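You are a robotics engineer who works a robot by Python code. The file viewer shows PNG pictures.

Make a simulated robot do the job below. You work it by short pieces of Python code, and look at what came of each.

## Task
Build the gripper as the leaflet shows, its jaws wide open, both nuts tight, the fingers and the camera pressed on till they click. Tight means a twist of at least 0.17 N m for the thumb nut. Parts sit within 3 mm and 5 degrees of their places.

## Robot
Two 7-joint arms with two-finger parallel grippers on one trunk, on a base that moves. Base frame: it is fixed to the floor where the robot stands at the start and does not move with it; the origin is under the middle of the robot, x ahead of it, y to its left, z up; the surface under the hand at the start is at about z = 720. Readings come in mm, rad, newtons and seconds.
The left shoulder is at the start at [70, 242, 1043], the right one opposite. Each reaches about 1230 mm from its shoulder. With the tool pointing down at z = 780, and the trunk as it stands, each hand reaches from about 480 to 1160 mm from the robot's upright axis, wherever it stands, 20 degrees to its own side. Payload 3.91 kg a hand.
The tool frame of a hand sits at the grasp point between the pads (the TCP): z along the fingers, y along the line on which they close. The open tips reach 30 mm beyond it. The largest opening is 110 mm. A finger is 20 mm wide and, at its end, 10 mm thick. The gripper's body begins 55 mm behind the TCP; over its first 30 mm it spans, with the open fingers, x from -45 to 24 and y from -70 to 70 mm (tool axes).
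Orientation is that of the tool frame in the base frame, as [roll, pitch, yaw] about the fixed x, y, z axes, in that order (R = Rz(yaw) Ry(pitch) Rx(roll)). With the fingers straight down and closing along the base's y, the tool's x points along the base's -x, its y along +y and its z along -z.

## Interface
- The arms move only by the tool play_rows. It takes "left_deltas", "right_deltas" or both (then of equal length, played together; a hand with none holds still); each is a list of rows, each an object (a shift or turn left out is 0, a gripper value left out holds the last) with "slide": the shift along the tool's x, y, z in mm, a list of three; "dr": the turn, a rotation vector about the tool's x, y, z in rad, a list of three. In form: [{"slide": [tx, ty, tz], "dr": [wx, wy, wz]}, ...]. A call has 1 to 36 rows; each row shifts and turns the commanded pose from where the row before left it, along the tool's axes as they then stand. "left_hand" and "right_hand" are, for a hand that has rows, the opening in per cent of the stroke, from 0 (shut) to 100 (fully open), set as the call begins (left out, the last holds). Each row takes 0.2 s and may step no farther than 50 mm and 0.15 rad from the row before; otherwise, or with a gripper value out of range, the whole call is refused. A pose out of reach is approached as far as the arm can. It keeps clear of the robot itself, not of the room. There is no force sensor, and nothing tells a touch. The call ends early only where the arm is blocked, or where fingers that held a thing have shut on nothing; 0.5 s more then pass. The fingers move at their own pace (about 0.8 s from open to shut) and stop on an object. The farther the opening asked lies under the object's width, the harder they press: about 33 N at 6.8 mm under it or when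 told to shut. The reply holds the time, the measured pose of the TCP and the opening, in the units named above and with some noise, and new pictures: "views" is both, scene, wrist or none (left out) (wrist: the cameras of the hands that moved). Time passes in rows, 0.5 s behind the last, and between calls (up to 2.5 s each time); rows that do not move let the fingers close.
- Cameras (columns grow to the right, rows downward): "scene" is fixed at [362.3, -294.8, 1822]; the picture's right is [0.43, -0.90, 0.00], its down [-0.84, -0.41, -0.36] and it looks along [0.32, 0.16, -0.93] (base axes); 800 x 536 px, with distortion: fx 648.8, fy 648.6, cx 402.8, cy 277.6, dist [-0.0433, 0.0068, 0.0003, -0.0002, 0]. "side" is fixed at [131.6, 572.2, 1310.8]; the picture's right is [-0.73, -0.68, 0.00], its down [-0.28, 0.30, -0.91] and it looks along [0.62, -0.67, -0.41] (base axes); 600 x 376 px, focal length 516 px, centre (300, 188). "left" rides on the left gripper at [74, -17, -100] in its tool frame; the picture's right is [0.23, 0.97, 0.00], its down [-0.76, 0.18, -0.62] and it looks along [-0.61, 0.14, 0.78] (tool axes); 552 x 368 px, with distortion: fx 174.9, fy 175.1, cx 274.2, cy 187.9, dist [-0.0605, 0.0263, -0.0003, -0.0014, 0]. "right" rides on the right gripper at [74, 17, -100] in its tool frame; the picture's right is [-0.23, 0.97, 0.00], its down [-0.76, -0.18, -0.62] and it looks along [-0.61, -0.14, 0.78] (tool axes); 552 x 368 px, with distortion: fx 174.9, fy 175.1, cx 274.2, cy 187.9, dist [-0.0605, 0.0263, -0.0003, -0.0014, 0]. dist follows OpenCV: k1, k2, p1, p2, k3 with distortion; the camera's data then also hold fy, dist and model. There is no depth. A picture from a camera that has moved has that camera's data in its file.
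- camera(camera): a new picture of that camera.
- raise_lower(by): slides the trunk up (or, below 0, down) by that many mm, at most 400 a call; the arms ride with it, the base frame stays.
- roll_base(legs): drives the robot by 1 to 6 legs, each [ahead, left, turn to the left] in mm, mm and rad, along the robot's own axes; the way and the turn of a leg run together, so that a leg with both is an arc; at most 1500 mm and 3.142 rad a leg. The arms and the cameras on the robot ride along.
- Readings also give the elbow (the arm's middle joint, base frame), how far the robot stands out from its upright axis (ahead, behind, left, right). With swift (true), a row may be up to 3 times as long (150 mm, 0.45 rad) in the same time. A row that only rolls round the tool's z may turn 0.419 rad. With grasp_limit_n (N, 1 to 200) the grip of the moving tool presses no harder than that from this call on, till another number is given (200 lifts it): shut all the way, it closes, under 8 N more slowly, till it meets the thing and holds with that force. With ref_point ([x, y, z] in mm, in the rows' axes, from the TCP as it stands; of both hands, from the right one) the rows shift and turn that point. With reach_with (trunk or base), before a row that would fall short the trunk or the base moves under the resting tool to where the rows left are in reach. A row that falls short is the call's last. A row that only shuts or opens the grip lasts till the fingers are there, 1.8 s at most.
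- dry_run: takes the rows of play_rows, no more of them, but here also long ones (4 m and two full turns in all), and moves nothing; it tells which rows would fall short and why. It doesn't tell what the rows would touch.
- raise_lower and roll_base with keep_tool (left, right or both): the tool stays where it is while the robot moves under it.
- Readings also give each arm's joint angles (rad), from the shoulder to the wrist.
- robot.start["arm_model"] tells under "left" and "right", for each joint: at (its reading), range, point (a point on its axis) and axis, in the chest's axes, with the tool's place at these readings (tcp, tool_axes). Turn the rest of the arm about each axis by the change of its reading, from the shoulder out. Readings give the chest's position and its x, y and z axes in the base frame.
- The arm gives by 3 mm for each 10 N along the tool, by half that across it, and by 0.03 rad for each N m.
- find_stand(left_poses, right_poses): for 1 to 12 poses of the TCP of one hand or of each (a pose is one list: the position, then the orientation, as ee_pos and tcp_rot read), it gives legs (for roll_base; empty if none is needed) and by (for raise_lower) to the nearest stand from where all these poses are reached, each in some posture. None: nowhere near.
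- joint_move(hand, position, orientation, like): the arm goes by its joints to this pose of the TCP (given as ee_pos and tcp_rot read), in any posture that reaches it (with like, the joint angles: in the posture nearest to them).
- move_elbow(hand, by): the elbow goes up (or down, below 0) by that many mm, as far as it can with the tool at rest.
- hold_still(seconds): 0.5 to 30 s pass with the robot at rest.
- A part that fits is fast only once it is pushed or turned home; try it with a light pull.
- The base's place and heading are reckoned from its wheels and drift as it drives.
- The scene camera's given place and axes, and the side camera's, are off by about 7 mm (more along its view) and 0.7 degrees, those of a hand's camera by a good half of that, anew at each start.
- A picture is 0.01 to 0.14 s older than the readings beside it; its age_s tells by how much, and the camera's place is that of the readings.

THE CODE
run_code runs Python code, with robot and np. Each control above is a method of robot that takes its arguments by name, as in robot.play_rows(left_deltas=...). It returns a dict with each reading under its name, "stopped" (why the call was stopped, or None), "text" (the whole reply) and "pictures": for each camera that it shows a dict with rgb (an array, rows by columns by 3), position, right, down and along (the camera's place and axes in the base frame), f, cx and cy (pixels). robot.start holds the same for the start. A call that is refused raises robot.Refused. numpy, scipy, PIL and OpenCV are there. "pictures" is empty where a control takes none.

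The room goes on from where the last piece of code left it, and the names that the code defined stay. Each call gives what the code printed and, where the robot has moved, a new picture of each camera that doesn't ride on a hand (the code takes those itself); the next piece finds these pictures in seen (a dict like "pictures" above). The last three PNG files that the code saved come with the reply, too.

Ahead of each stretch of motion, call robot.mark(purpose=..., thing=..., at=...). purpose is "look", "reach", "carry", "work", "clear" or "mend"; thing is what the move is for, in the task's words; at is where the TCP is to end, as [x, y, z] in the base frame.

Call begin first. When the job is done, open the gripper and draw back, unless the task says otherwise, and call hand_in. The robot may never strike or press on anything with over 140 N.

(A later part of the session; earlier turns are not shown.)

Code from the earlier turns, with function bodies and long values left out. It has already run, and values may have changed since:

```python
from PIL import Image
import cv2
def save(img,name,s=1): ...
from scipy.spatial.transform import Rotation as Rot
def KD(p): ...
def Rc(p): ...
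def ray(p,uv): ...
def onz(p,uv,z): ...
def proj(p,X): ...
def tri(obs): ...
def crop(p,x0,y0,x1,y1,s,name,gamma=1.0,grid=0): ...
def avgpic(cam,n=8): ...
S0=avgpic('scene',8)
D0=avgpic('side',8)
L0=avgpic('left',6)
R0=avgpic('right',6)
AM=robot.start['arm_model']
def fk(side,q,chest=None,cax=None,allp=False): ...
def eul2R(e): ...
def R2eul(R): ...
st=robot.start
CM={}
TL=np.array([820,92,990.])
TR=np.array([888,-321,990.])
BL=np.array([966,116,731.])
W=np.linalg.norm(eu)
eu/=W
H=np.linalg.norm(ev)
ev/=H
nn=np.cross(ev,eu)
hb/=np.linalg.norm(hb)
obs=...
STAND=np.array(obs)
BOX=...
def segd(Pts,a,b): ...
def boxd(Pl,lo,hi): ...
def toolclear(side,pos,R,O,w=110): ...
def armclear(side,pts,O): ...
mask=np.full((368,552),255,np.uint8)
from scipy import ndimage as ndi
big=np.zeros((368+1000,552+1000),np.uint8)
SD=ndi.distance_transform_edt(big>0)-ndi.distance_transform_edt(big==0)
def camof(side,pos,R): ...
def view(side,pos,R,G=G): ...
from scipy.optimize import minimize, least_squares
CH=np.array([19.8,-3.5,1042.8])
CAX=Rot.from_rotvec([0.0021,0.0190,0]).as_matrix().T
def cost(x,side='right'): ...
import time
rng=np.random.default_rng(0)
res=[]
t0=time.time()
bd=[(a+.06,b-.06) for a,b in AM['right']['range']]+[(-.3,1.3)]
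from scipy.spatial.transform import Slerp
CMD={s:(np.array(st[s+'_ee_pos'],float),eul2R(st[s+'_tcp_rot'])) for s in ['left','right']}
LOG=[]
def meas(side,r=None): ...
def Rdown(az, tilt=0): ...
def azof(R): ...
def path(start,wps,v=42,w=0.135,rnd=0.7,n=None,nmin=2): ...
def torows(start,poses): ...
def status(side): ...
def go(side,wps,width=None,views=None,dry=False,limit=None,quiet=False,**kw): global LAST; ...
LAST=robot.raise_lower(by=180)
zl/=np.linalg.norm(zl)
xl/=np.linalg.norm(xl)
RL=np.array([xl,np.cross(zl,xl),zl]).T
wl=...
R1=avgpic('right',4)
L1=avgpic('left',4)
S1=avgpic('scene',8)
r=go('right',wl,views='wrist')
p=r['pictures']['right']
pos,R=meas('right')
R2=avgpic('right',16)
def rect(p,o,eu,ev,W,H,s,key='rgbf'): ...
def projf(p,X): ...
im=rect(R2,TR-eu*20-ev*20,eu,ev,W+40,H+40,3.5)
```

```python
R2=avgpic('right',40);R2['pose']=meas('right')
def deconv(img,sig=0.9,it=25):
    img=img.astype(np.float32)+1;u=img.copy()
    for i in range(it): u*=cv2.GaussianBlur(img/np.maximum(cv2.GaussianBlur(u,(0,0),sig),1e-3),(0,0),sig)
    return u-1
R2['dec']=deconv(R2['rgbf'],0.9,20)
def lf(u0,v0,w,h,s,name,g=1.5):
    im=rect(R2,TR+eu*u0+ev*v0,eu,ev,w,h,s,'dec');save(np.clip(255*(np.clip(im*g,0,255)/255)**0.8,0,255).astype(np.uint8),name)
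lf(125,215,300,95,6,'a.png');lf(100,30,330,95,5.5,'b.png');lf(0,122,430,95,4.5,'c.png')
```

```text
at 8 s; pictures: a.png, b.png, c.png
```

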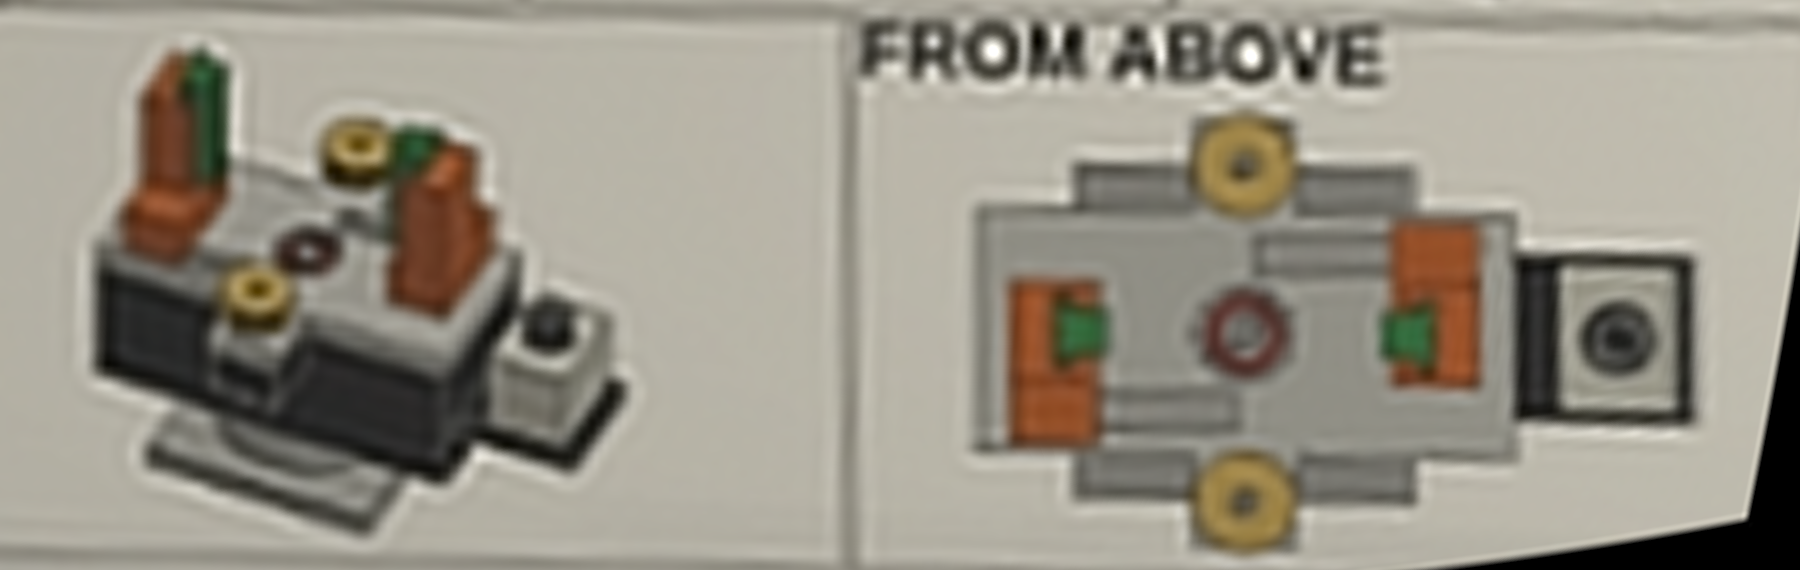

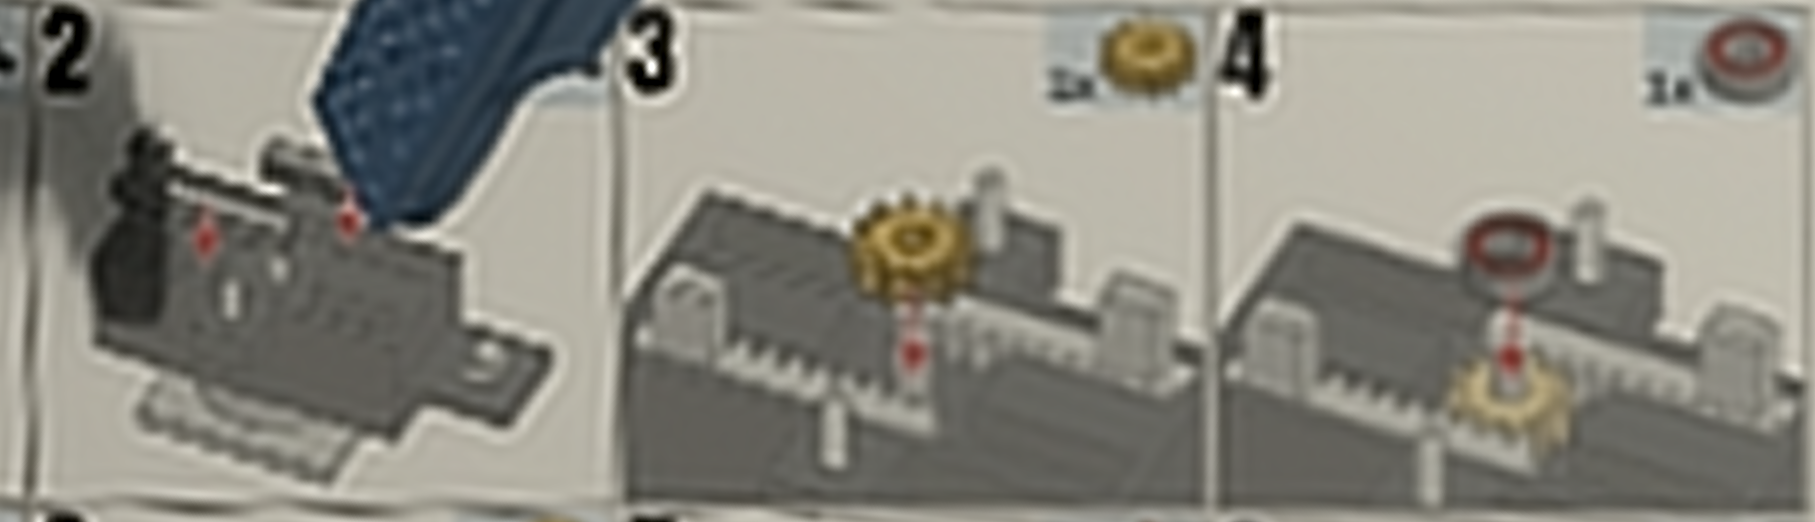

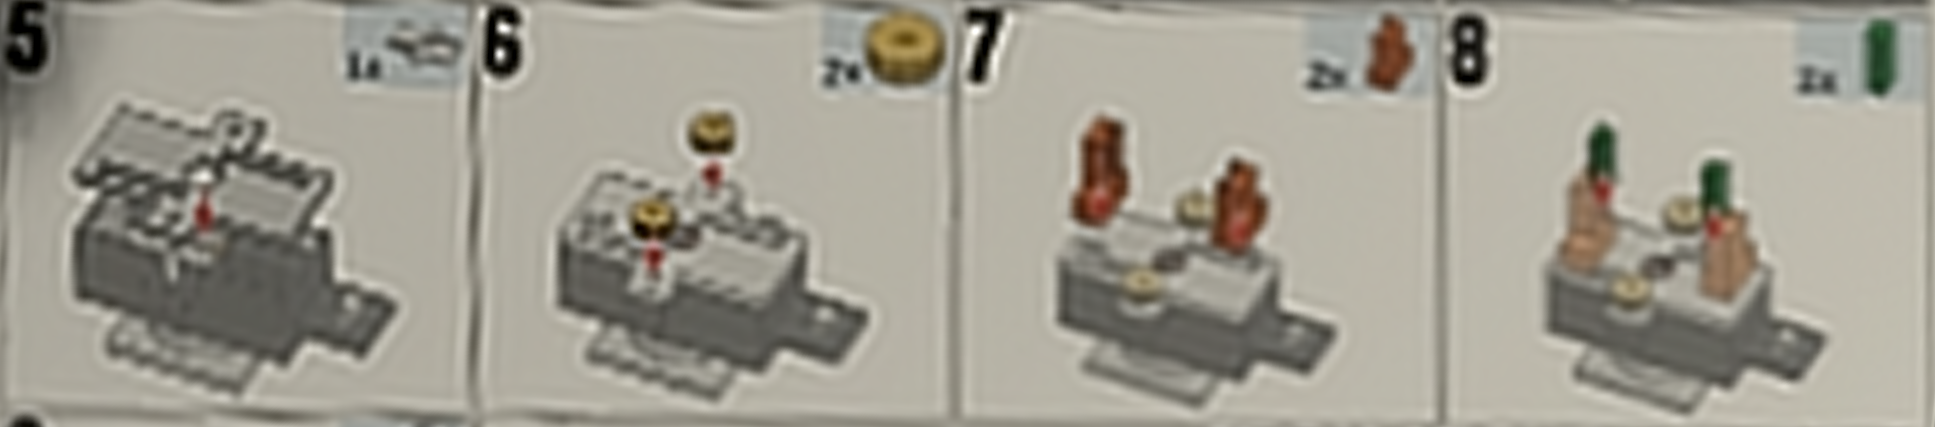

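```python
import scipy.sparse as sp, scipy.linalg as sla, copy
PR={};PRI={};OBJ={};VIEWS={}
def par(n,v,s): PR[n]=float(v);PRI[n]=(float(v),float(s))
def pars(pre,sig,**kw):
    for k,v in kw.items(): par(pre+'.'+k,v,sig)
def par6(n,v,st_,sr):
    st_=np.broadcast_to(st_,3);sr=np.broadcast_to(sr,3)
    for i,k in enumerate(['x','y','z','a','b','c']): par(n+'.'+k,v[i],st_[i] if i<3 else sr[i-3])
def T6(P,n):
    c=np.radians(P[n+'.c']);Rz=np.array([[np.cos(c),-np.sin(c),0],[np.sin(c),np.cos(c),0],[0,0,1]])
    return np.array([P[n+'.x'],P[n+'.y'],P[n+'.z']]),cv2.Rodrigues(np.radians([P[n+'.a'],P[n+'.b'],0.]))[0]@Rz
def mul(A,B): return A[0]+A[1]@B[0],A[1]@B[1]
def inv(A): return -A[1].T@A[0],A[1].T
def Rz(d): return Rot.from_euler('z',d,degrees=True).as_matrix()
def orth(M): u,s,v=np.linalg.svd(M);return u@v
MNT={}
for s,g in [('left',-1),('right',1)]:
    MNT[s]=(np.array([74,17*g,-100.]),orth(np.array([[-.2262*g,.9741,0],[-.762,-.177*g,-.6229],[-.6068,-.1409*g,.7823]]).T))
class Trk(dict):
    def __getitem__(s,k): s.used.add(k);return dict.__getitem__(s,k)
def camT(p): return np.array(p['position'],float),orth(Rc(p).T)
def toolT(P,v):
    d=T6(P,v['name']);return v['T'][0]+d[0],d[1]@v['T'][1]
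def viewT(P,v):
    c=v['cam']
    if c in MNT:
        d=T6(P,c);return mul(toolT(P,v),(MNT[c][0]+d[0],d[1]@MNT[c][1]))
    d=T6(P,c);return v['T'][0]+d[0],d[1]@v['T'][1]
def cal(v):
    v=VIEWS[v] if isinstance(v,str) else v
    t,R=viewT(PR,v);p=dict(v['p']);p['position']=t;p['right'],p['down'],p['along']=R.T;return p
for c in ['left','right']: par6(c,[0]*6,3.5,0.4)
for c in ['scene','side']: par6(c,[0]*6,9,0.7)
def rectl(x0,x1,y0,y1): return np.array([[x0,y0],[x1,y0],[x1,y1],[x0,y1]],float)
_a=np.arange(40)*2*np.pi/40;_C=np.c_[np.cos(_a),np.sin(_a)]*1.002
def circ(r,x=0,y=0): return _C*r+[x,y]
def ext(loops,z0,z1,top=None,e='btv',occ=True):
    loops=loops if isinstance(loops,list) else [loops]
    top=loops if top is None else (top if isinstance(top,list) else [top])
    return dict(l0=loops,l1=top,z0=z0,z1=z1,e=e,occ=occ)
def verts(prims):
    o=[]
    for q in prims:
        for a,b in zip(q['l0'],q['l1']): o+=[np.c_[a,np.full(len(a),q['z0'])],np.c_[b,np.full(len(a),q['z1'])]]
    return np.vstack(o)
def objT(P,o,v): return OBJ[o]['pose'](P,v)
def overts(P,o,v):
    T=mul(inv(viewT(P,v)),objT(P,o,v));return verts(OBJ[o]['shape'](P,v))@T[1].T+T[0]
def pcam(p,c):
    K,D=KD(p);z=np.maximum(c[:,2],1e-3);x=c[:,0]/z;y=c[:,1]/z;r2=x*x+y*y;k=1+D[0]*r2+D[1]*r2*r2
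    return np.c_[K[0,0]*(x*k+2*D[2]*x*y+D[3]*(r2+2*x*x))+K[0,2],K[1,1]*(y*k+D[2]*(r2+2*y*y)+2*D[3]*x*y)+K[1,2]]
def chains(prims,cl):
    out=[];k=0
    for q in prims:
        for a in q['l0']:
            n=len(a);sm=n==40;many=n>=30
            for off,f in [(k,'b'),(k+n,'t')]:
                if f not in q['e']: continue
                E=[(off+i,off+(i+1)%n) for i in range(n)]
                out+= [E] if many else [[e] for e in E]
            if 'v' in q['e']:
                if sm:
                    d=np.roll(a,-1,0)-a;f=(d[:,0]*(cl[1]-a[:,1])-d[:,1]*(cl[0]-a[:,0]))>0
                    out+=[[(k+i,k+n+i)] for i in np.where(f!=np.roll(f,1))[0]]
                else: out+=[[(k+i,k+n+i)] for i in range(n)]
            k+=2*n
    return out
def occl(X,cl,q):
    d=cl-X;d=d/np.linalg.norm(d,axis=1)[:,None];dz=np.where(abs(d[:,2])<1e-9,1e-9,d[:,2])
    ta=(q['z0']-X[:,2])/dz;tb=(q['z1']-X[:,2])/dz;t0=np.maximum(np.minimum(ta,tb),0.15);t1=np.maximum(ta,tb)
    res=np.zeros(len(X),bool);A=X[:,:2]+d[:,:2]*t0[:,None];B=X[:,:2]+d[:,:2]*t1[:,None]
    E0=np.vstack(q['l1']);E1=np.vstack([np.roll(l,-1,0) for l in q['l1']]);lo=E0.min(0);hi=E0.max(0)
    i=np.where((t1>t0)&(np.maximum(A,B)>=lo).all(1)&(np.minimum(A,B)<=hi).all(1))[0]
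    if not len(i): return res
    A=A[i];r=B[i]-A+1e-9;s=E1-E0
    den=r[:,0,None]*s[:,1]-r[:,1,None]*s[:,0];den=np.where(abs(den)<1e-14,1e-14,den);qx=E0[:,0]-A[:,0,None];qy=E0[:,1]-A[:,1,None]
    t=(qx*s[:,1]-qy*s[:,0])/den;u=(qx*r[:,1,None]-qy*r[:,0,None])/den;h=(u>=0)&(u<1)&(t>0)
    res[i]=(h.sum(1)%2==1)|(h&(t<1)).any(1);return res
def samples(v,step=0.7,seg=12,objs=None):
    CT=viewT(PR,v);objs=objs or v['objs'];S=[];nb=0;Hh,Ww=v['mask'].shape
    geo={o:(objT(PR,o,v),OBJ[o]['shape'](PR,v)) for o in set(objs)|set(v['occ'])}
    for o in objs:
        T,pr=geo[o];cl=T[1].T@(CT[0]-T[0]);V=overts(PR,o,v);uv=pcam(v['p'],V);I=[];J=[];TT=[];DT=[];B=[];F=[]
        for ch in chains(pr,cl):
            Ls=[min(np.linalg.norm(uv[i]-uv[j]),900) for i,j in ch];tot=sum(Ls)+1e-9;m=int(round(tot/seg));acc=0
            for (i,j),L in zip(ch,Ls):
                n=max(1,int(np.ceil(L/step)));t=(np.arange(n)+.5)/n;I.append(np.full(n,i));J.append(np.full(n,j));TT.append(t);DT.append(np.full(n,1/n))
                f=(acc+t*L)/tot*m;acc+=L;B.append(nb+np.floor(f).astype(int));F.append(f-np.floor(f))
            nb+=m+2
        if not I: continue
        I,J,TT,DT,B,F=map(np.concatenate,(I,J,TT,DT,B,F));D=V[J]-V[I];X=V[I]+D*TT[:,None];u=pcam(v['p'],X)
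        ok=(X[:,2]>15)&(u[:,0]>-3)&(u[:,0]<Ww+2)&(u[:,1]>-3)&(u[:,1]<Hh+2)
        Xw=X@CT[1].T+CT[0]
        for o2,(T2,pr2) in geo.items():
            ii=np.where(ok)[0]
            if not len(ii): break
            Xl=(Xw[ii]-T2[0])@T2[1];c2=T2[1].T@(CT[0]-T2[0])
            for q in pr2:
                if q['occ']: ok[ii[occl(Xl,c2,q)]]=False
        if not ok.any(): continue
        tg=(pcam(v['p'],X+D*DT[:,None]*.5)-pcam(v['p'],X-D*DT[:,None]*.5))[ok]
        S.append(dict(o=o,I=I[ok],J=J[ok],t=TT[ok],B=B[ok],F=F[ok],u=u[ok],n=np.c_[-tg[:,1],tg[:,0]]))
    return S
PSF=dict(right=0.8,left=1.1,scene=0.65,side=0.55)
def grads(v,sd):
    if sd not in v['g']:
        im=v['p']['rgbf']@np.array([[.299,.587,.114],[-.169*.7,-.331*.7,.35],[.35,-.419*.7,-.081*.7]],np.float32).T
        gx=ndi.gaussian_filter(im,(sd,sd,0),order=(0,1,0));gy=ndi.gaussian_filter(im,(sd,sd,0),order=(1,0,0))
        mg=np.sqrt((gx**2+gy**2).sum(2));v['g'][sd]=(gx,gy,ndi.gaussian_filter(ndi.maximum_filter(mg,int(4+3*sd)|1),1.5))
    return v['g'][sd]
def normeq(v,free,sd,objs=None):
    S=samples(v,objs=objs,seg=12*max(1,sd))
    if not S: return None
    sg=np.hypot(PSF[v['cam']],sd);gx,gy,mg=grads(v,sd);Hh,Ww=mg.shape
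    u=np.vstack([s['u'] for s in S]);n=np.vstack([s['n'] for s in S]);B=np.concatenate([s['B'] for s in S]);F=np.concatenate([s['F'] for s in S]);Ns=len(u)
    cols={};k0=0
    for s in S:
        P=Trk(PR);P.used=set();overts(P,s['o'],v)
        for k in [k for k in P.used if k in free]:
            old=PR[k];PR[k]=old+0.01;V=overts(PR,s['o'],v);PR[k]=old
            d=((pcam(v['p'],V[s['I']]+(V[s['J']]-V[s['I']])*s['t'][:,None])-s['u'])*s['n']).sum(1)/0.01
            cols.setdefault(k,np.zeros(Ns))[k0:k0+len(d)]=d
        k0+=len(s['u'])
    m=np.ones((Hh,Ww),np.uint8);ui=np.round(u).astype(int);m[np.clip(ui[:,1],0,Hh-1),np.clip(ui[:,0],0,Ww-1)]=0
    pm=(cv2.distanceTransform(m,cv2.DIST_L2,3)<=1.6*sg)&(v['dm']>1.5*sg);Np=pm.sum()
    if Np<10: return None
    idx=np.full((Hh+60,Ww+60),-1);idx[30:-30,30:-30][pm]=np.arange(Np)
    r=int(np.ceil(3.2*sg));oy,ox=np.mgrid[-r:r+1,-r:r+1];kk=ox**2+oy**2<=(r+.5)**2;ox=ox[kk];oy=oy[kk]
    px=ui[:,0,None]+ox;py=ui[:,1,None]+oy;id_=idx[py+30,px+30];ok=id_>=0;si=np.nonzero(ok)[0];id_=id_[ok];dx=px[ok]-u[si,0];dy=py[ok]-u[si,1]
    g=np.exp(-(dx*dx+dy*dy)/(2*sg*sg))/(2*np.pi*sg*sg);ri=np.r_[id_,id_+Np];ci=np.r_[si,si]
    Gn=sp.csr_matrix((np.r_[g*n[si,0],g*n[si,1]],(ri,ci)),(2*Np,Ns));Gd=sp.csr_matrix((np.r_[g*dx,g*dy]/sg**2,(ri,ci)),(2*Np,Ns))
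    ub,bi=np.unique(np.r_[B,B+1],return_inverse=True);Bm=sp.csr_matrix((np.r_[1-F,F],(np.r_[np.arange(Ns),np.arange(Ns)],bi)),(Ns,len(ub)))
    A=(Gn@Bm).tocsr();Y=np.vstack([gx[pm],gy[pm]]).astype(float);w0=np.tile(1/(mg[pm]+2.5/sg),2);w=w0
    for it in range(3):
        Aw=sp.diags(w)@A;N=(Aw.T@Aw).toarray();N[np.diag_indices_from(N)]*=1.02;N+=1e-6*np.eye(len(N));cf=sla.cho_factor(N)
        C=sla.cho_solve(cf,Aw.T@(Y*w[:,None]));E=Y-A@C;e2=((E*w0[:,None])**2).sum(1);e2=np.tile(e2[:Np]+e2[Np:],2)
        if it<2: w=w0/np.sqrt(1+e2/0.3**2)
    ks=list(cols);rms=np.sqrt(np.mean(e2/(1+e2/.09)))
    if not ks: return ks,None,None,rms
    Dm=np.array([cols[k] for k in ks]).T;Cs=Bm@C;Hs=0;bs=0
    for ch in range(3):
        Jm=(Gd@(Dm*Cs[:,ch,None]))*w[:,None];AJ=Aw.T@Jm;Jp=Jm-Aw@sla.cho_solve(cf,AJ);Hs=Hs+Jp.T@Jp;bs=bs+Jp.T@(E[:,ch]*w)
    k=v.get('w',1)*8/sg
    return ks,Hs*k,bs*k,rms
COV={}
def fit(views,free,sds=(0.7,0.7,0.7),objs=None,show=True):
    fr=[k for k in PR if any(k==f or k.startswith(f+'.') for f in free)];ix={k:i for i,k in enumerate(fr)}
    for sd in sds:
        Hm=np.diag([1/PRI[k][1]**2 for k in fr]);b=np.array([(PRI[k][0]-PR[k])/PRI[k][1]**2 for k in fr]);rm={}
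        for vn in views:
            v=VIEWS[vn];ob=None if objs is None else [o for o in v['objs'] if o in objs]
            if ob==[]: continue
            v2=v if ob is None else dict(v,occ=list(set(v['occ'])|set(v['objs'])))
            q=normeq(v2,ix,sd,ob)
            if q is None: continue
            rm[vn]=round(q[3],3)
            if q[1] is None: continue
            ii=[ix[k] for k in q[0]];Hm[np.ix_(ii,ii)]+=q[1];b[ii]+=q[2]
        Cv=np.linalg.inv(Hm);d=Cv@b
        for k in fr: PR[k]+=d[ix[k]]*1.15;COV[k]=np.sqrt(Cv[ix[k],ix[k]])
    if show:
        print('rms',{k:float(x) for k,x in rm.items()},'last step %.2f %s'%(abs(d).max(),fr[abs(d).argmax()]))
        for f in free: print(' ',f,' '.join('%s=%.2f(%.2f)'%(k.split('.')[-1],PR[k],COV[k]) for k in fr if k==f or k.startswith(f+'.')))
    return rm
def overlay(vn,name=None,objs=None,box=None,s=None,gamma=0.7,size=900,both=False,pad=12):
    v=VIEWS[vn];S=samples(dict(v,occ=list(set(v['occ'])|set(v['objs']))),objs=objs,step=0.5);u=np.vstack([q['u'] for q in S]);Hh,Ww=v['mask'].shape
    if box is None: box=(max(0,int(u[:,0].min())-pad),max(0,int(u[:,1].min())-pad),min(Ww,int(u[:,0].max())+pad),min(Hh,int(u[:,1].max())+pad))
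    s=s or max(1,int(size/max(box[2]-box[0],box[3]-box[1])))
    c=crop(np.clip(v['p']['rgbf'],0,255),*box,s,None,1,0) if gamma==1 else crop((255*(v['p']['rgbf']/255)**gamma),*box,s,None,1,0)
    c0=crop((255*(v['p']['rgbf']/255)**gamma),*box,s,None,1,10 if s>=6 else 20 if s>=3 else 40)
    for x,y in ((u-box[:2]+.5)*s-.5).round().astype(int):
        if 0<=y<c.shape[0] and 0<=x<c.shape[1]: c[y:y+(2 if s>5 else 1),x:x+(2 if s>5 else 1)]=(255,40,255)
    if both: c=np.hstack([c0,c]) if c.shape[1]<1.5*c.shape[0] else np.vstack([c0,c])
    if name: Image.fromarray(c).save(name)
    return c
def tile(ims,name,ncol=2):
    h=max(i.shape[0] for i in ims);w=max(i.shape[1] for i in ims);nr=-(-len(ims)//ncol);o=np.zeros((h*nr,w*ncol,3),np.uint8)
    for k,i in enumerate(ims): o[k//ncol*h:k//ncol*h+i.shape[0],k%ncol*w:k%ncol*w+i.shape[1]]=i
    Image.fromarray(o).save(name)
BODY={'right':[(55,368),(108,292),(135,238),(150,236),(200,232),(362,207),(385,198),(415,195),(434,212),(450,245),(445,262),(542,368)],
      'left':[(0,360),(108,252),(94,226),(114,204),(130,188),(160,196),(185,201),(347,228),(398,232),(426,280),(488,368),(0,368)]}
def addview(name,cam,p,objs,occ=(),rd=None,sig=(0.8,0.15)):
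    rd=rd or LAST;v=dict(name=name,cam=cam,p=p,objs=list(objs),occ=list(occ),g={},rd={k:x for k,x in rd.items() if k!='pictures'});m=np.ones(p['rgb'].shape[:2],np.uint8)
    if cam in MNT:
        v['T']=mul(camT(p),inv(MNT[cam]));par6(name,[0]*6,*sig);v['width']=w=rd[cam+'_gripper_width'];v['cmd']=CMD[cam];par(name+'.w',w,0.15 if w>109 else 1.0)
        cv2.fillPoly(m,[np.array(BODY[cam])],0)
        pc=cal(v)
        for g in (-1,1):
            X=np.array([[x,g*(w/2+y),z] for x in(-10,10.5) for y,z in[(0,30),(10,30),(19,-15),(19,-55),(0,-55)]])@v['T'][1].T+v['T'][0]
            cv2.fillConvexPoly(m,cv2.convexHull(projf(pc,X).round().astype(np.int32)),0)
    else:
        v['T']=camT(p);pc=cal(v)
        for s in ['left','right']:
            pos,R,pts=fk(s,rd[s+'_joint angles'],np.array(rd['chest position'])+[9.7,0,0],CAX,True);pos,R=meas(s,rd);w=rd[s+'_gripper_width']/2+7;L=lambda *a:pos+R@np.array(a,float)
            for a,b,r in [(pts[1],pts[3],80),(pts[3],pts[5],65),(pts[5],L(0,0,-120),58),(L(-10,-45,-85),L(-10,45,-85),52),(L(0,w,-55),L(0,w,24),14),(L(0,-w,-55),L(0,-w,24),14),(L(40,0,-135),L(84,MNT[s][0][1],-112),32)]:
                X=a+np.linspace(0,1,30)[:,None]*(b-a);z=(X-pc['position'])@pc['along']
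                for uv,zz in zip(projf(pc,X),z):
                    if zz>100 and abs(uv).max()<3000: cv2.circle(m,(int(uv[0]),int(uv[1])),int(r*pc['f']/zz),0,-1)
    m[:2]=0;m[-2:]=0;m[:,:2]=0;m[:,-2:]=0
    v['mask']=m;v['dm']=cv2.distanceTransform(m,cv2.DIST_L2,3);VIEWS[name]=v;return v
crop(R1,230,0,552,180,5,'a.png',0.6,20);crop(L1,20,0,400,190,4,'b.png',0.6,20);crop(R0,230,0,552,210,5,'c.png',0.6,20)
```

```text
at 8 s; pictures: a.png, b.png, c.png
```

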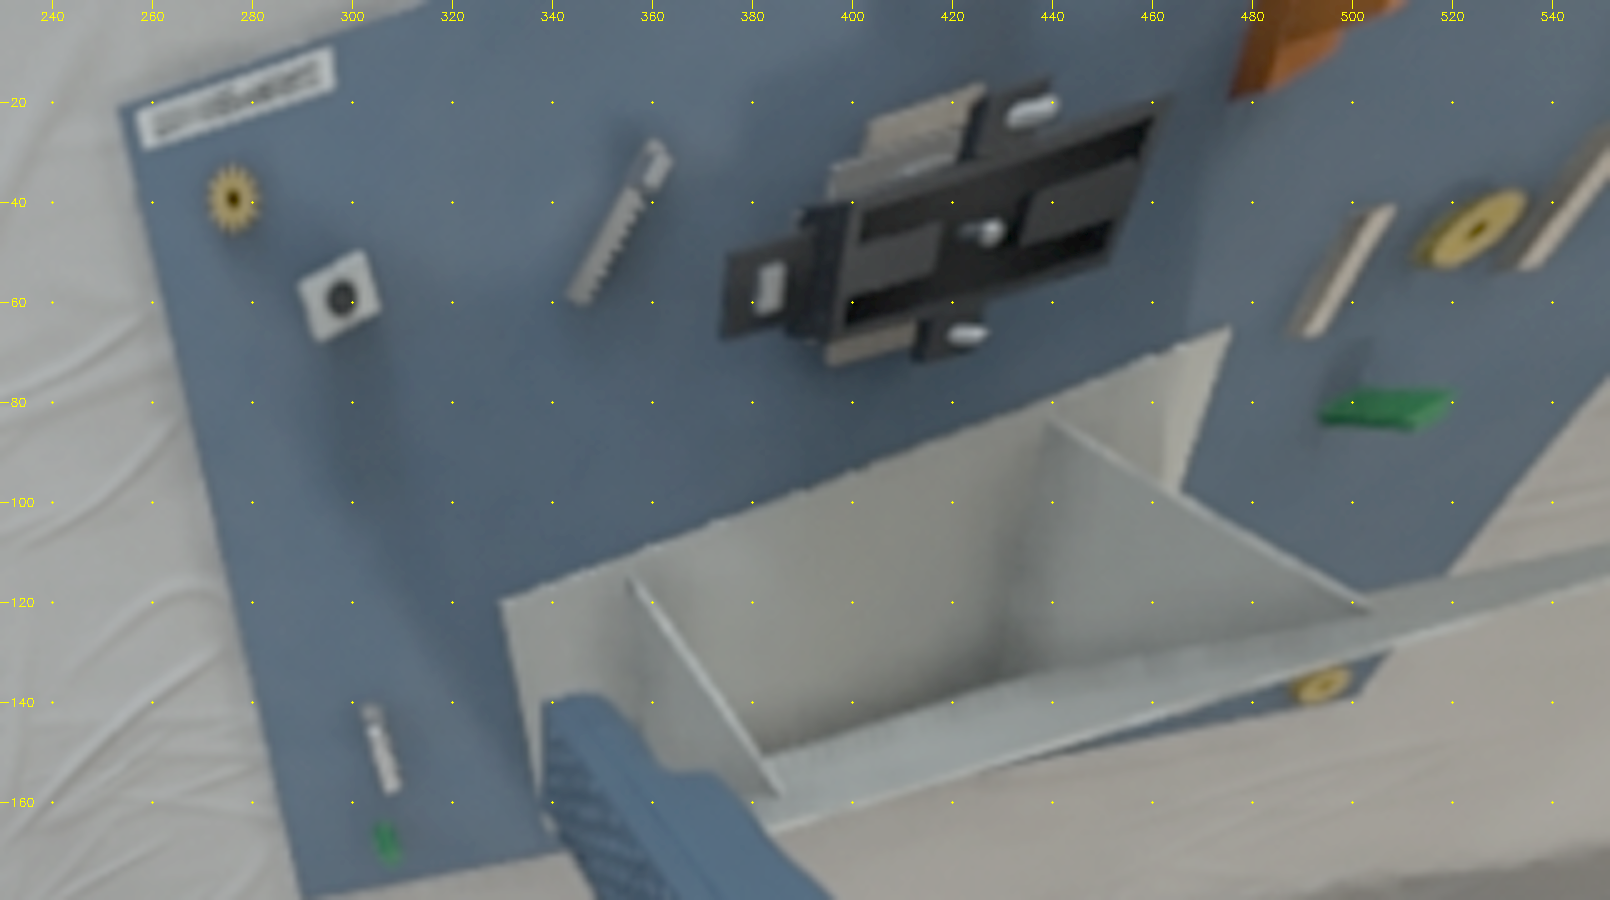

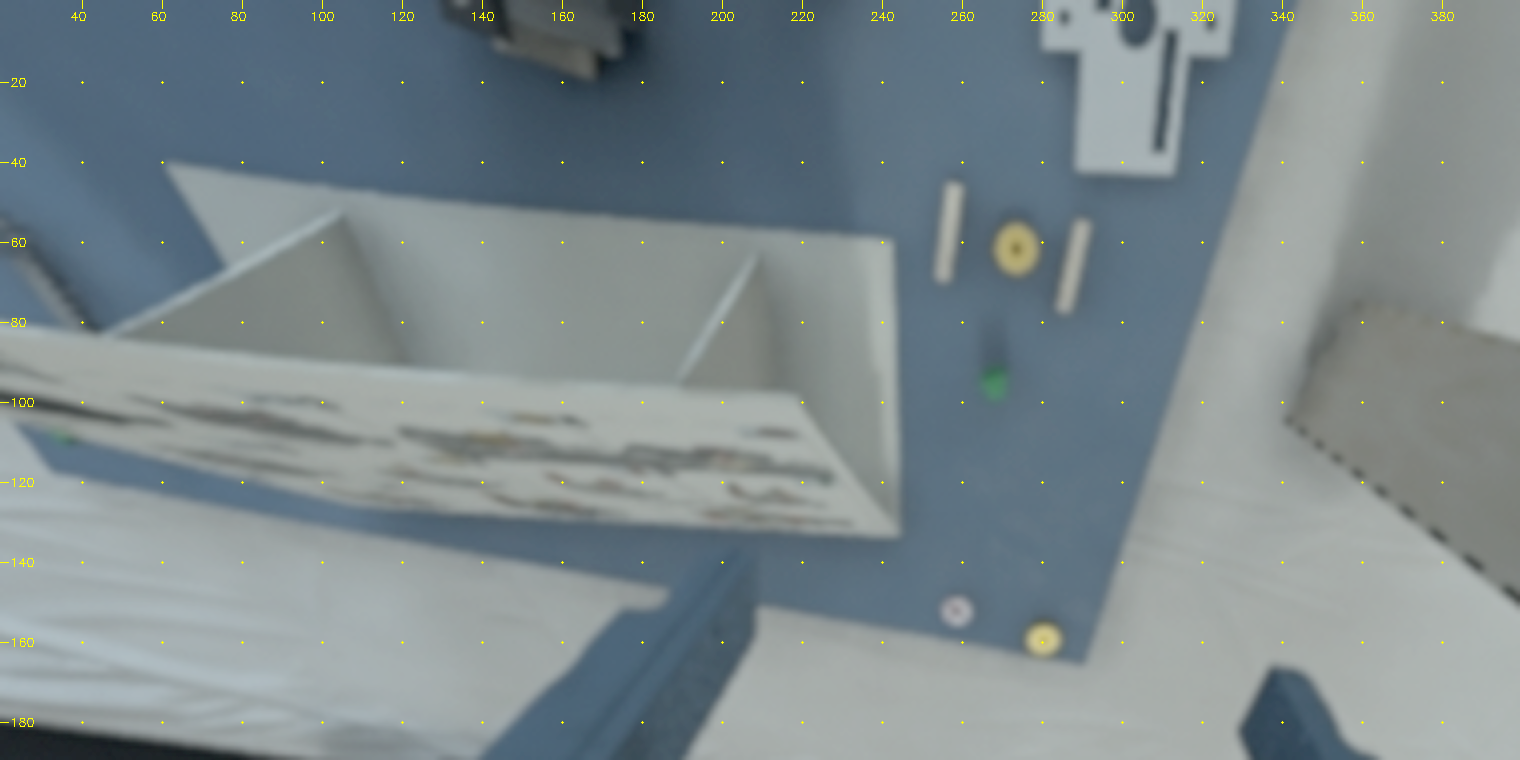

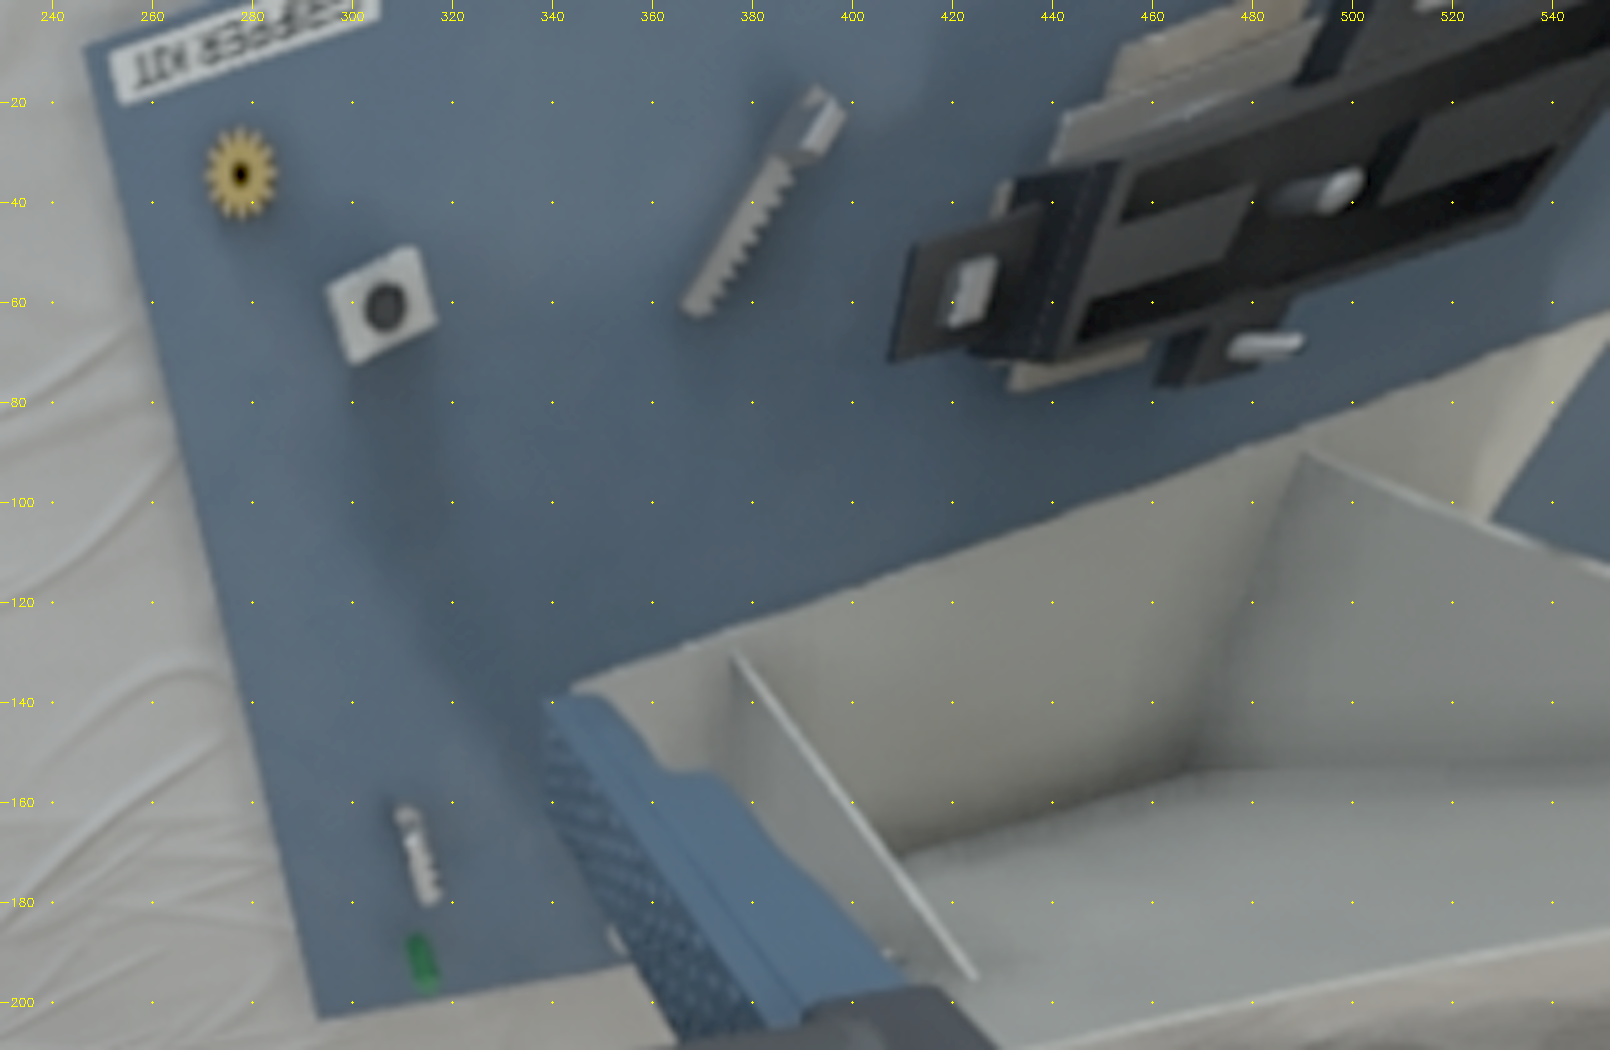

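```python
rd1=dict(st);rd1.update({'left_ee_pos':[840.4,170.4,1168.5],'right_ee_pos':[708.6,-497.5,1234.4],'chest position':[10.5,-4.3,1182.4]})
addview('S0','scene',S0,[],rd=st);addview('D0','side',D0,[],rd=st);addview('R0','right',R0,[],rd=st);addview('L0','left',L0,[],rd=st)
addview('R1','right',R1,[],rd=rd1,sig=(1.5,.2));addview('L1','left',L1,[],rd=rd1,sig=(1.5,.2));addview('R2','right',R2,[]);addview('S1','scene',S1,[],rd=rd1)
for n in ['R0','R1','R2','L0','L1']: print(n,VIEWS[n]['T'][0],R2eul(VIEWS[n]['T'][1]),VIEWS[n]['p']['pose'][0],R2eul(VIEWS[n]['p']['pose'][1]))
PT=dict(
hFL=dict(S0=(363.1,259.6),D0=(292.3,244.7),R1=(451.9,52.1),R0=(534.5,43.1)),hFR=dict(S0=(430.2,288.4),D0=(333.9,221.7),R1=(395.7,67.1),R0=(441.5,71.1)),
hNR=dict(S0=(417.4,317.4),D0=(355.3,229.5),R1=(400.1,39.9),R0=(453.9,31.5)),hNL=dict(S0=(348.2,287.8),D0=(314.5,253.6),R1=(463.9,17.9)),
axle=dict(S0=(389.2,286.4),D0=(324.7,234.3),R1=(428.5,45.7),R0=(498.5,36.9)),sN=dict(S0=(378.8,304.2),D0=(340.8,234.5),R1=(439.5,20.1)),sF=dict(S0=(399.2,263.5),D0=(309.5,221.5),R1=(425.9,66.1)),
brN=dict(S0=(441.6,326.4),D0=(363.6,232.8),R0=(412.5,48.3)),
mFR=dict(S0=(574.5,474.5),D0=(480.4,221.6),R1=(253.1,20.7),R0=(246.3,9.1)),mBR=dict(S0=(661,217.5),D0=(315.1,167.8),R1=(289.9,179.1),R0=(292.9,203.3),L1=(32.5,117.5)),
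mBL=dict(S0=(291,76),D0=(54.3,289.3),R1=(501.5,138.3),L1=(291.3,165.5),L0=(294.8,189.2)),
stFR=dict(S0=(535,277),D0=(335.5,208.6),R1=(329.5,119.5),R0=(343.5,136.7),L1=(60.3,39.5)),stFL=dict(S0=(315.6,219.3),D0=(220.8,291.9),R1=(475.9,64.7),L1=(243,59),L0=(233.5,58.8)),
stBL=dict(D0=(152,261.6),L1=(244.8,133.8),L0=(237.2,153.2)),
gear=dict(S0=(556.6,434.1),D0=(452.4,218.5),R1=(276.1,39.3),R0=(277.7,34.3)),lens=dict(S0=(544.6,389.5),D0=(422.5,207.6),R1=(297.9,59.3),R0=(306.7,60.9)),
nut1=dict(S0=(275.3,206.8),D0=(190.3,308.3),R1=(524.9,45.3),L1=(273.8,61.8),L0=(274.8,62.2)),nut2=dict(S0=(302.6,87.3),D0=(74.9,271.6),R1=(494.5,136.5),L1=(280.3,159.5),L0=(282.2,183.2)),
bear=dict(S0=(334.9,105.1),D0=(113,260.8),L1=(258.8,152.3),L0=(255.5,174.5)),cvR=dict(S0=(252,222.8),L1=(288.3,42.8),L0=(295.5,35.5)),cvL=dict(S0=(222.3,216.5),L1=(313.5,43.5),L0=(329.8,37.2)),
TL=dict(S0=(303.9,119.5),D0=(191,157),L1=(219.3,97.8),R2=(1.5,234.8)),TR=dict(S0=(575,187),D0=(321,103),R2=(339.5,212.8)))
ks=[k for k in PR if k.split('.')[1]!='w'];X0=np.array([tri([(cal(v),uv) for v,uv in o.items()])[0] for o in PT.values()])
def resid(x):
    for k,a in zip(ks,x): PR[k]=a
    X=x[len(ks):].reshape(-1,3);cs={v:cal(v) for v in VIEWS}
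    return np.r_[np.concatenate([(projf(cs[v],X[i])[0]-uv)/0.6 for i,o in enumerate(PT.values()) for v,uv in o.items()]),[(PR[k]-PRI[k][0])/PRI[k][1] for k in ks]]
o=least_squares(resid,np.r_[[PR[k] for k in ks],X0.ravel()]);e=resid(o.x);print(np.sqrt(np.mean(e[:-len(ks)]**2))*.6,abs(e).max())
XP=dict(zip(PT,o.x[len(ks):].reshape(-1,3)))
for k,x in XP.items(): print(k,x)
for f in ['left','right','scene','side','R0','R1','R2','L0','L1']: print(f,np.array([PR[f+'.'+k] for k in 'xyzabc']))
```

```text
R0 [ 709.113 -498.935 1087.242] [-3.141 -0.001 -3.141] [ 709.1 -497.5 1086.6] [-3.141 -0.001 -3.141]
R1 [ 708.679 -497.614 1234.822] [ 3.141 -0.002  3.142] [ 708.6 -497.5 1234.4] [ 3.14  -0.001 -3.141]
R2 [ 987.317 -223.792 1011.439] [-3.118  0.349  0.359] [ 987.5 -223.3 1012.5] [-3.117  0.348  0.36 ]
L0 [ 842.752  170.409 1028.727] [ 3.14  -0.001 -3.141] [ 841.8  172.  1026.4] [ 3.139 -0.001  3.141]
L1 [ 842.326  170.049 1169.308] [ 3.134 -0.008  3.138] [ 840.4  170.4 1168.5] [ 3.135 -0.008  3.138]
0.46740634592919406 4.428489749006725
hFL [731.41  -49.858 799.854]
hFR [ 731.157 -175.588  800.067]
hNR [ 676.595 -177.437  799.358]
hNL [675.308 -51.306 800.365]
axle [ 703.573 -112.876  806.25 ]
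sN [ 663.539 -113.657  819.709]
sF [ 743.37  -113.521  820.007]
brN [ 686.305 -218.886  770.992]
mFR [ 558.575 -514.691  723.764]
mBR [1075.48  -509.585  725.509]
mBL [1065.077  286.045  724.928]
stFR [ 856.022 -333.59   729.926]
stFL [792.726  82.964 731.721]
stBL [984.22  110.904 733.017]
gear [ 607.257 -464.544  733.912]
lens [ 661.739 -417.24   762.501]
nut1 [780.13  159.676 744.29 ]
nut2 [1043.158  242.256  745.354]
bear [1035.76   166.317  738.195]
cvR [734.916 185.721 736.437]
cvL [722.911 244.618 734.927]
TL [833.139  88.447 995.205]
TR [ 896.734 -327.134  993.095]
left [ 0.728 -0.043  0.34  -0.054  0.224 -0.014]
right [-0.469  3.002 -0.049 -0.12   0.124 -0.072]
scene [ 2.429  2.246  5.362  0.075 -0.397 -1.044]
side [-4.256 -6.27  -3.053  0.64  -0.912  0.008]
R0 [-0.099  0.056 -0.068  0.03   0.028  0.016]
R1 [ 0.48   0.131  0.435 -0.073 -0.016 -0.021]
R2 [ 0.016 -0.06  -0.056 -0.017 -0.006  0.005]
L0 [ 0.074  0.258 -0.031  0.021  0.012  0.019]
L1 [-0.399 -0.912  0.044 -0.024  0.03  -0.03 ]
at 8 s; pictures: none, as the robot has not moved
```

```python
par('mat.z0',728,4)
def onmat(n): 
    def f(P,v):
        if n in v.get('held',{}): return mul(toolT(P,v),mul((np.zeros(3),np.diag([1.,-1,-1])),T6(P,v['held'][n])))
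        if n in v.get('on',{}): return mul(objT(P,'H',v),T6(P,v['on'][n]))
        t,R=T6(P,v.get('at',{}).get(n,n));return t+[0,0,P['mat.z0']],R
    return f
def obj(n,shape,x,y,c,z=0,sz=1e-3,sc=10):
    par6(n,[x,y,z,0,0,c],[10,10,sz],[1e-3,1e-3,sc]);OBJ[n]=dict(shape=shape,pose=onmat(n))
class G_:
    def __init__(s,P,pre): s.P=P;s.pre=pre+'.'
    def __getattr__(s,k): return s.P[s.pre+k]
pars('h',2,hx=28,hy=63,ix=24,iy=59,dp=12,bx=11,by=18,bz=-1.5,ey=11,ex=51,et=14,sx=40,sh=20,ah=7,kx=21,ky=105,kz=-29,ty=86,tx=9,tw=4,th=12,hb=48)
pars('h',.3,sr=3,ar=4)
def shH(P,v):
    g=G_(P,'h');o=[ext([rectl(-g.hx,g.hx,-g.hy,g.hy),rectl(-g.ix,g.ix,-g.iy,g.iy)],-g.dp,0,e='tv'),ext(rectl(-g.hx,g.hx,-g.hy,g.hy),-g.hb,-g.dp,e='bv'),
      ext(rectl(-g.ix,g.ix,-g.iy,g.iy),-g.dp,-g.dp+.01,e='t',occ=False),
      ext(circ(g.ar),-g.dp,g.ah-1.2),ext(circ(g.ar),g.ah-1.2,g.ah,circ(g.ar-1.2),e='tv'),ext(rectl(-g.kx,g.kx,-g.ky,-g.hy),g.kz-5,g.kz),
      ext(rectl(-g.tx,g.tx,-g.ty-g.tw,-g.ty+g.tw),g.kz,g.kz+g.th-1.5),ext(rectl(-g.tx,g.tx,-g.ty-g.tw,-g.ty+g.tw),g.kz+g.th-1.5,g.kz+g.th,rectl(-g.tx+1.5,g.tx-1.5,-g.ty-g.tw+1.5,-g.ty+g.tw-1.5),e='tv')]
    for s in (-1,1): o+=[ext(rectl(-g.bx,g.bx,s*g.by,s*g.iy),-g.dp,g.bz),ext(rectl(s*g.hx,s*g.ex,-g.ey,g.ey),-g.et,0),ext(circ(g.sr,s*g.sx),0,g.sh-1),ext(circ(g.sr,s*g.sx),g.sh-1,g.sh,circ(g.sr-1,s*g.sx),e='tv')]
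    return o
obj('H',shH,703.5,-113.5,0.3,72,4)
pars('m',10,a=258,b=398)
obj('M',lambda P,v:[ext(rectl(-P['m.a'],P['m.a'],-P['m.b'],P['m.b']),-8,0,e='t',occ=False)],811,-114,0.6)
pars('sb',10,a=97,b=211);par('sb.t',2,1)
obj('SB',lambda P,v:[ext(rectl(-P['sb.a'],P['sb.a'],-P['sb.b'],P['sb.b']),0,P['sb.t'],e='t')],920.3,-110.8,8.6)
def poseBoard(P,v):
    u=XP['TL']-XP['TR'];u/=np.linalg.norm(u);w=XP['stBL']-XP['TL'];w-=u*(w@u);w/=np.linalg.norm(w);return XP['TR'],np.array([u,w,np.cross(u,w)]).T
OBJ['BD']=dict(shape=lambda P,v:[ext(rectl(-5,426,-6,305),-8,8)],pose=poseBoard)
pars('cv',1.5,hx=28,hy=63,ex=51,ey=11,sx=40,r=11.5,s0=14.5,s1=23.5,y0=3,y1=52,t=4,hr=3.5)
def shCV(P,v):
    g=G_(P,'cv');h=np.array([[g.hx,-g.hy],[g.hx,-g.ey],[g.ex,-g.ey],[g.ex,g.ey],[g.hx,g.ey],[g.hx,g.hy]]);sl=rectl(-g.s1,-g.s0,g.y0,g.y1)
    return [ext([np.vstack([h,-h]),circ(g.r),circ(g.hr,g.sx),circ(g.hr,-g.sx),sl,-sl],0,g.t)]
S0c=cal('S0');c=onz(S0c,(225.9,250.1),733);a=onz(S0c,(246.5,254.6),733)-onz(S0c,(205.4,245.4),733);obj('CV',shCV,c[0],c[1],np.degrees(np.arctan2(a[1],a[0])));print(c,a)
pars('n',1.5,r=12,h=12,ri=2.8);pars('be',1,r=11,h=7,ri=4)
shN=lambda P,v:[ext([circ(P['n.r']),circ(P['n.ri'])],0,P['n.h'])]
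obj('N1',shN,*XP['nut1'][:2],0,sc=1e-3);obj('N2',shN,*XP['nut2'][:2],0,sc=1e-3)
pars('be',.7,r1=6,r2=9)
obj('BE',lambda P,v:[ext([circ(P['be.r']),circ(P['be.ri'])],0,P['be.h']),ext([circ(P['be.r1']),circ(P['be.r2'])],0,P['be.h'],e='t',occ=False)],*XP['bear'][:2],0,sc=1e-3)
def top(vn,c,z,half,s,gamma=0.7,az=0,key='rgbf'):
    R=Rz(az);u=R@[0,-1,0];w=R@[-1,0,0];hx,hy=np.broadcast_to(half,2)
    im=rect(cal(vn),np.array([c[0],c[1],z])-u*hy-w*hx,u,w,2*hy,2*hx,s,key);im=(255*(np.clip(im,0,255)/255)**gamma).astype(np.uint8).copy()
    for a in range(-int(hy//10)*10,int(hy)+1,10):
        for b in range(-int(hx//10)*10,int(hx)+1,10): cv2.circle(im,(int((hy+a)*s),int((hx+b)*s)),3 if a==b==0 else 1,(255,255,0),-1)
    return im
for n,uv,z in [('RA',(460,354),738),('RB',(599,256),738),('GR',(620,217),765),('GL',(291,165.5),765),('O1',(304,277),780),('O2',(353,348),780)]: XP[n]=onz(S0c,uv,z);print(n,XP[n])
tile([top('S0',XP['RA'],738,45,6),top('R0',XP['RA'],738,45,6),top('S0',XP['RB'],738,45,6),top('R2',XP['RB'],738,45,6),top('S0',XP['gear'],734,22.5,12),top('R2',XP['GR'],765,22.5,12)],'a.png',3)
VIEWS['S0']['objs']=['H','M','SB','CV','N1','N2','BE'];VIEWS['D0']['objs']=['H','M','SB','N1','N2','BE']
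for n in VIEWS: VIEWS[n]['occ']=['BD']
overlay('S0','b.png',size=1700);tile([overlay('S0',objs=['H'],size=850),overlay('D0',objs=['H'],size=850)],'c.png')
```

```text
[666.446 204.055 733.   ] [ 15.844 -78.805   0.   ]
RA [ 664.847 -264.966  738.   ]
RB [ 941.645 -425.217  738.   ]
GR [1018.15 -432.56  765.  ]
GL [860.518 166.548 765.   ]
O1 [666.268  33.153 780.   ]
O2 [ 588.155 -100.365  780.   ]
at 8 s; pictures: a.png, b.png, c.png
```

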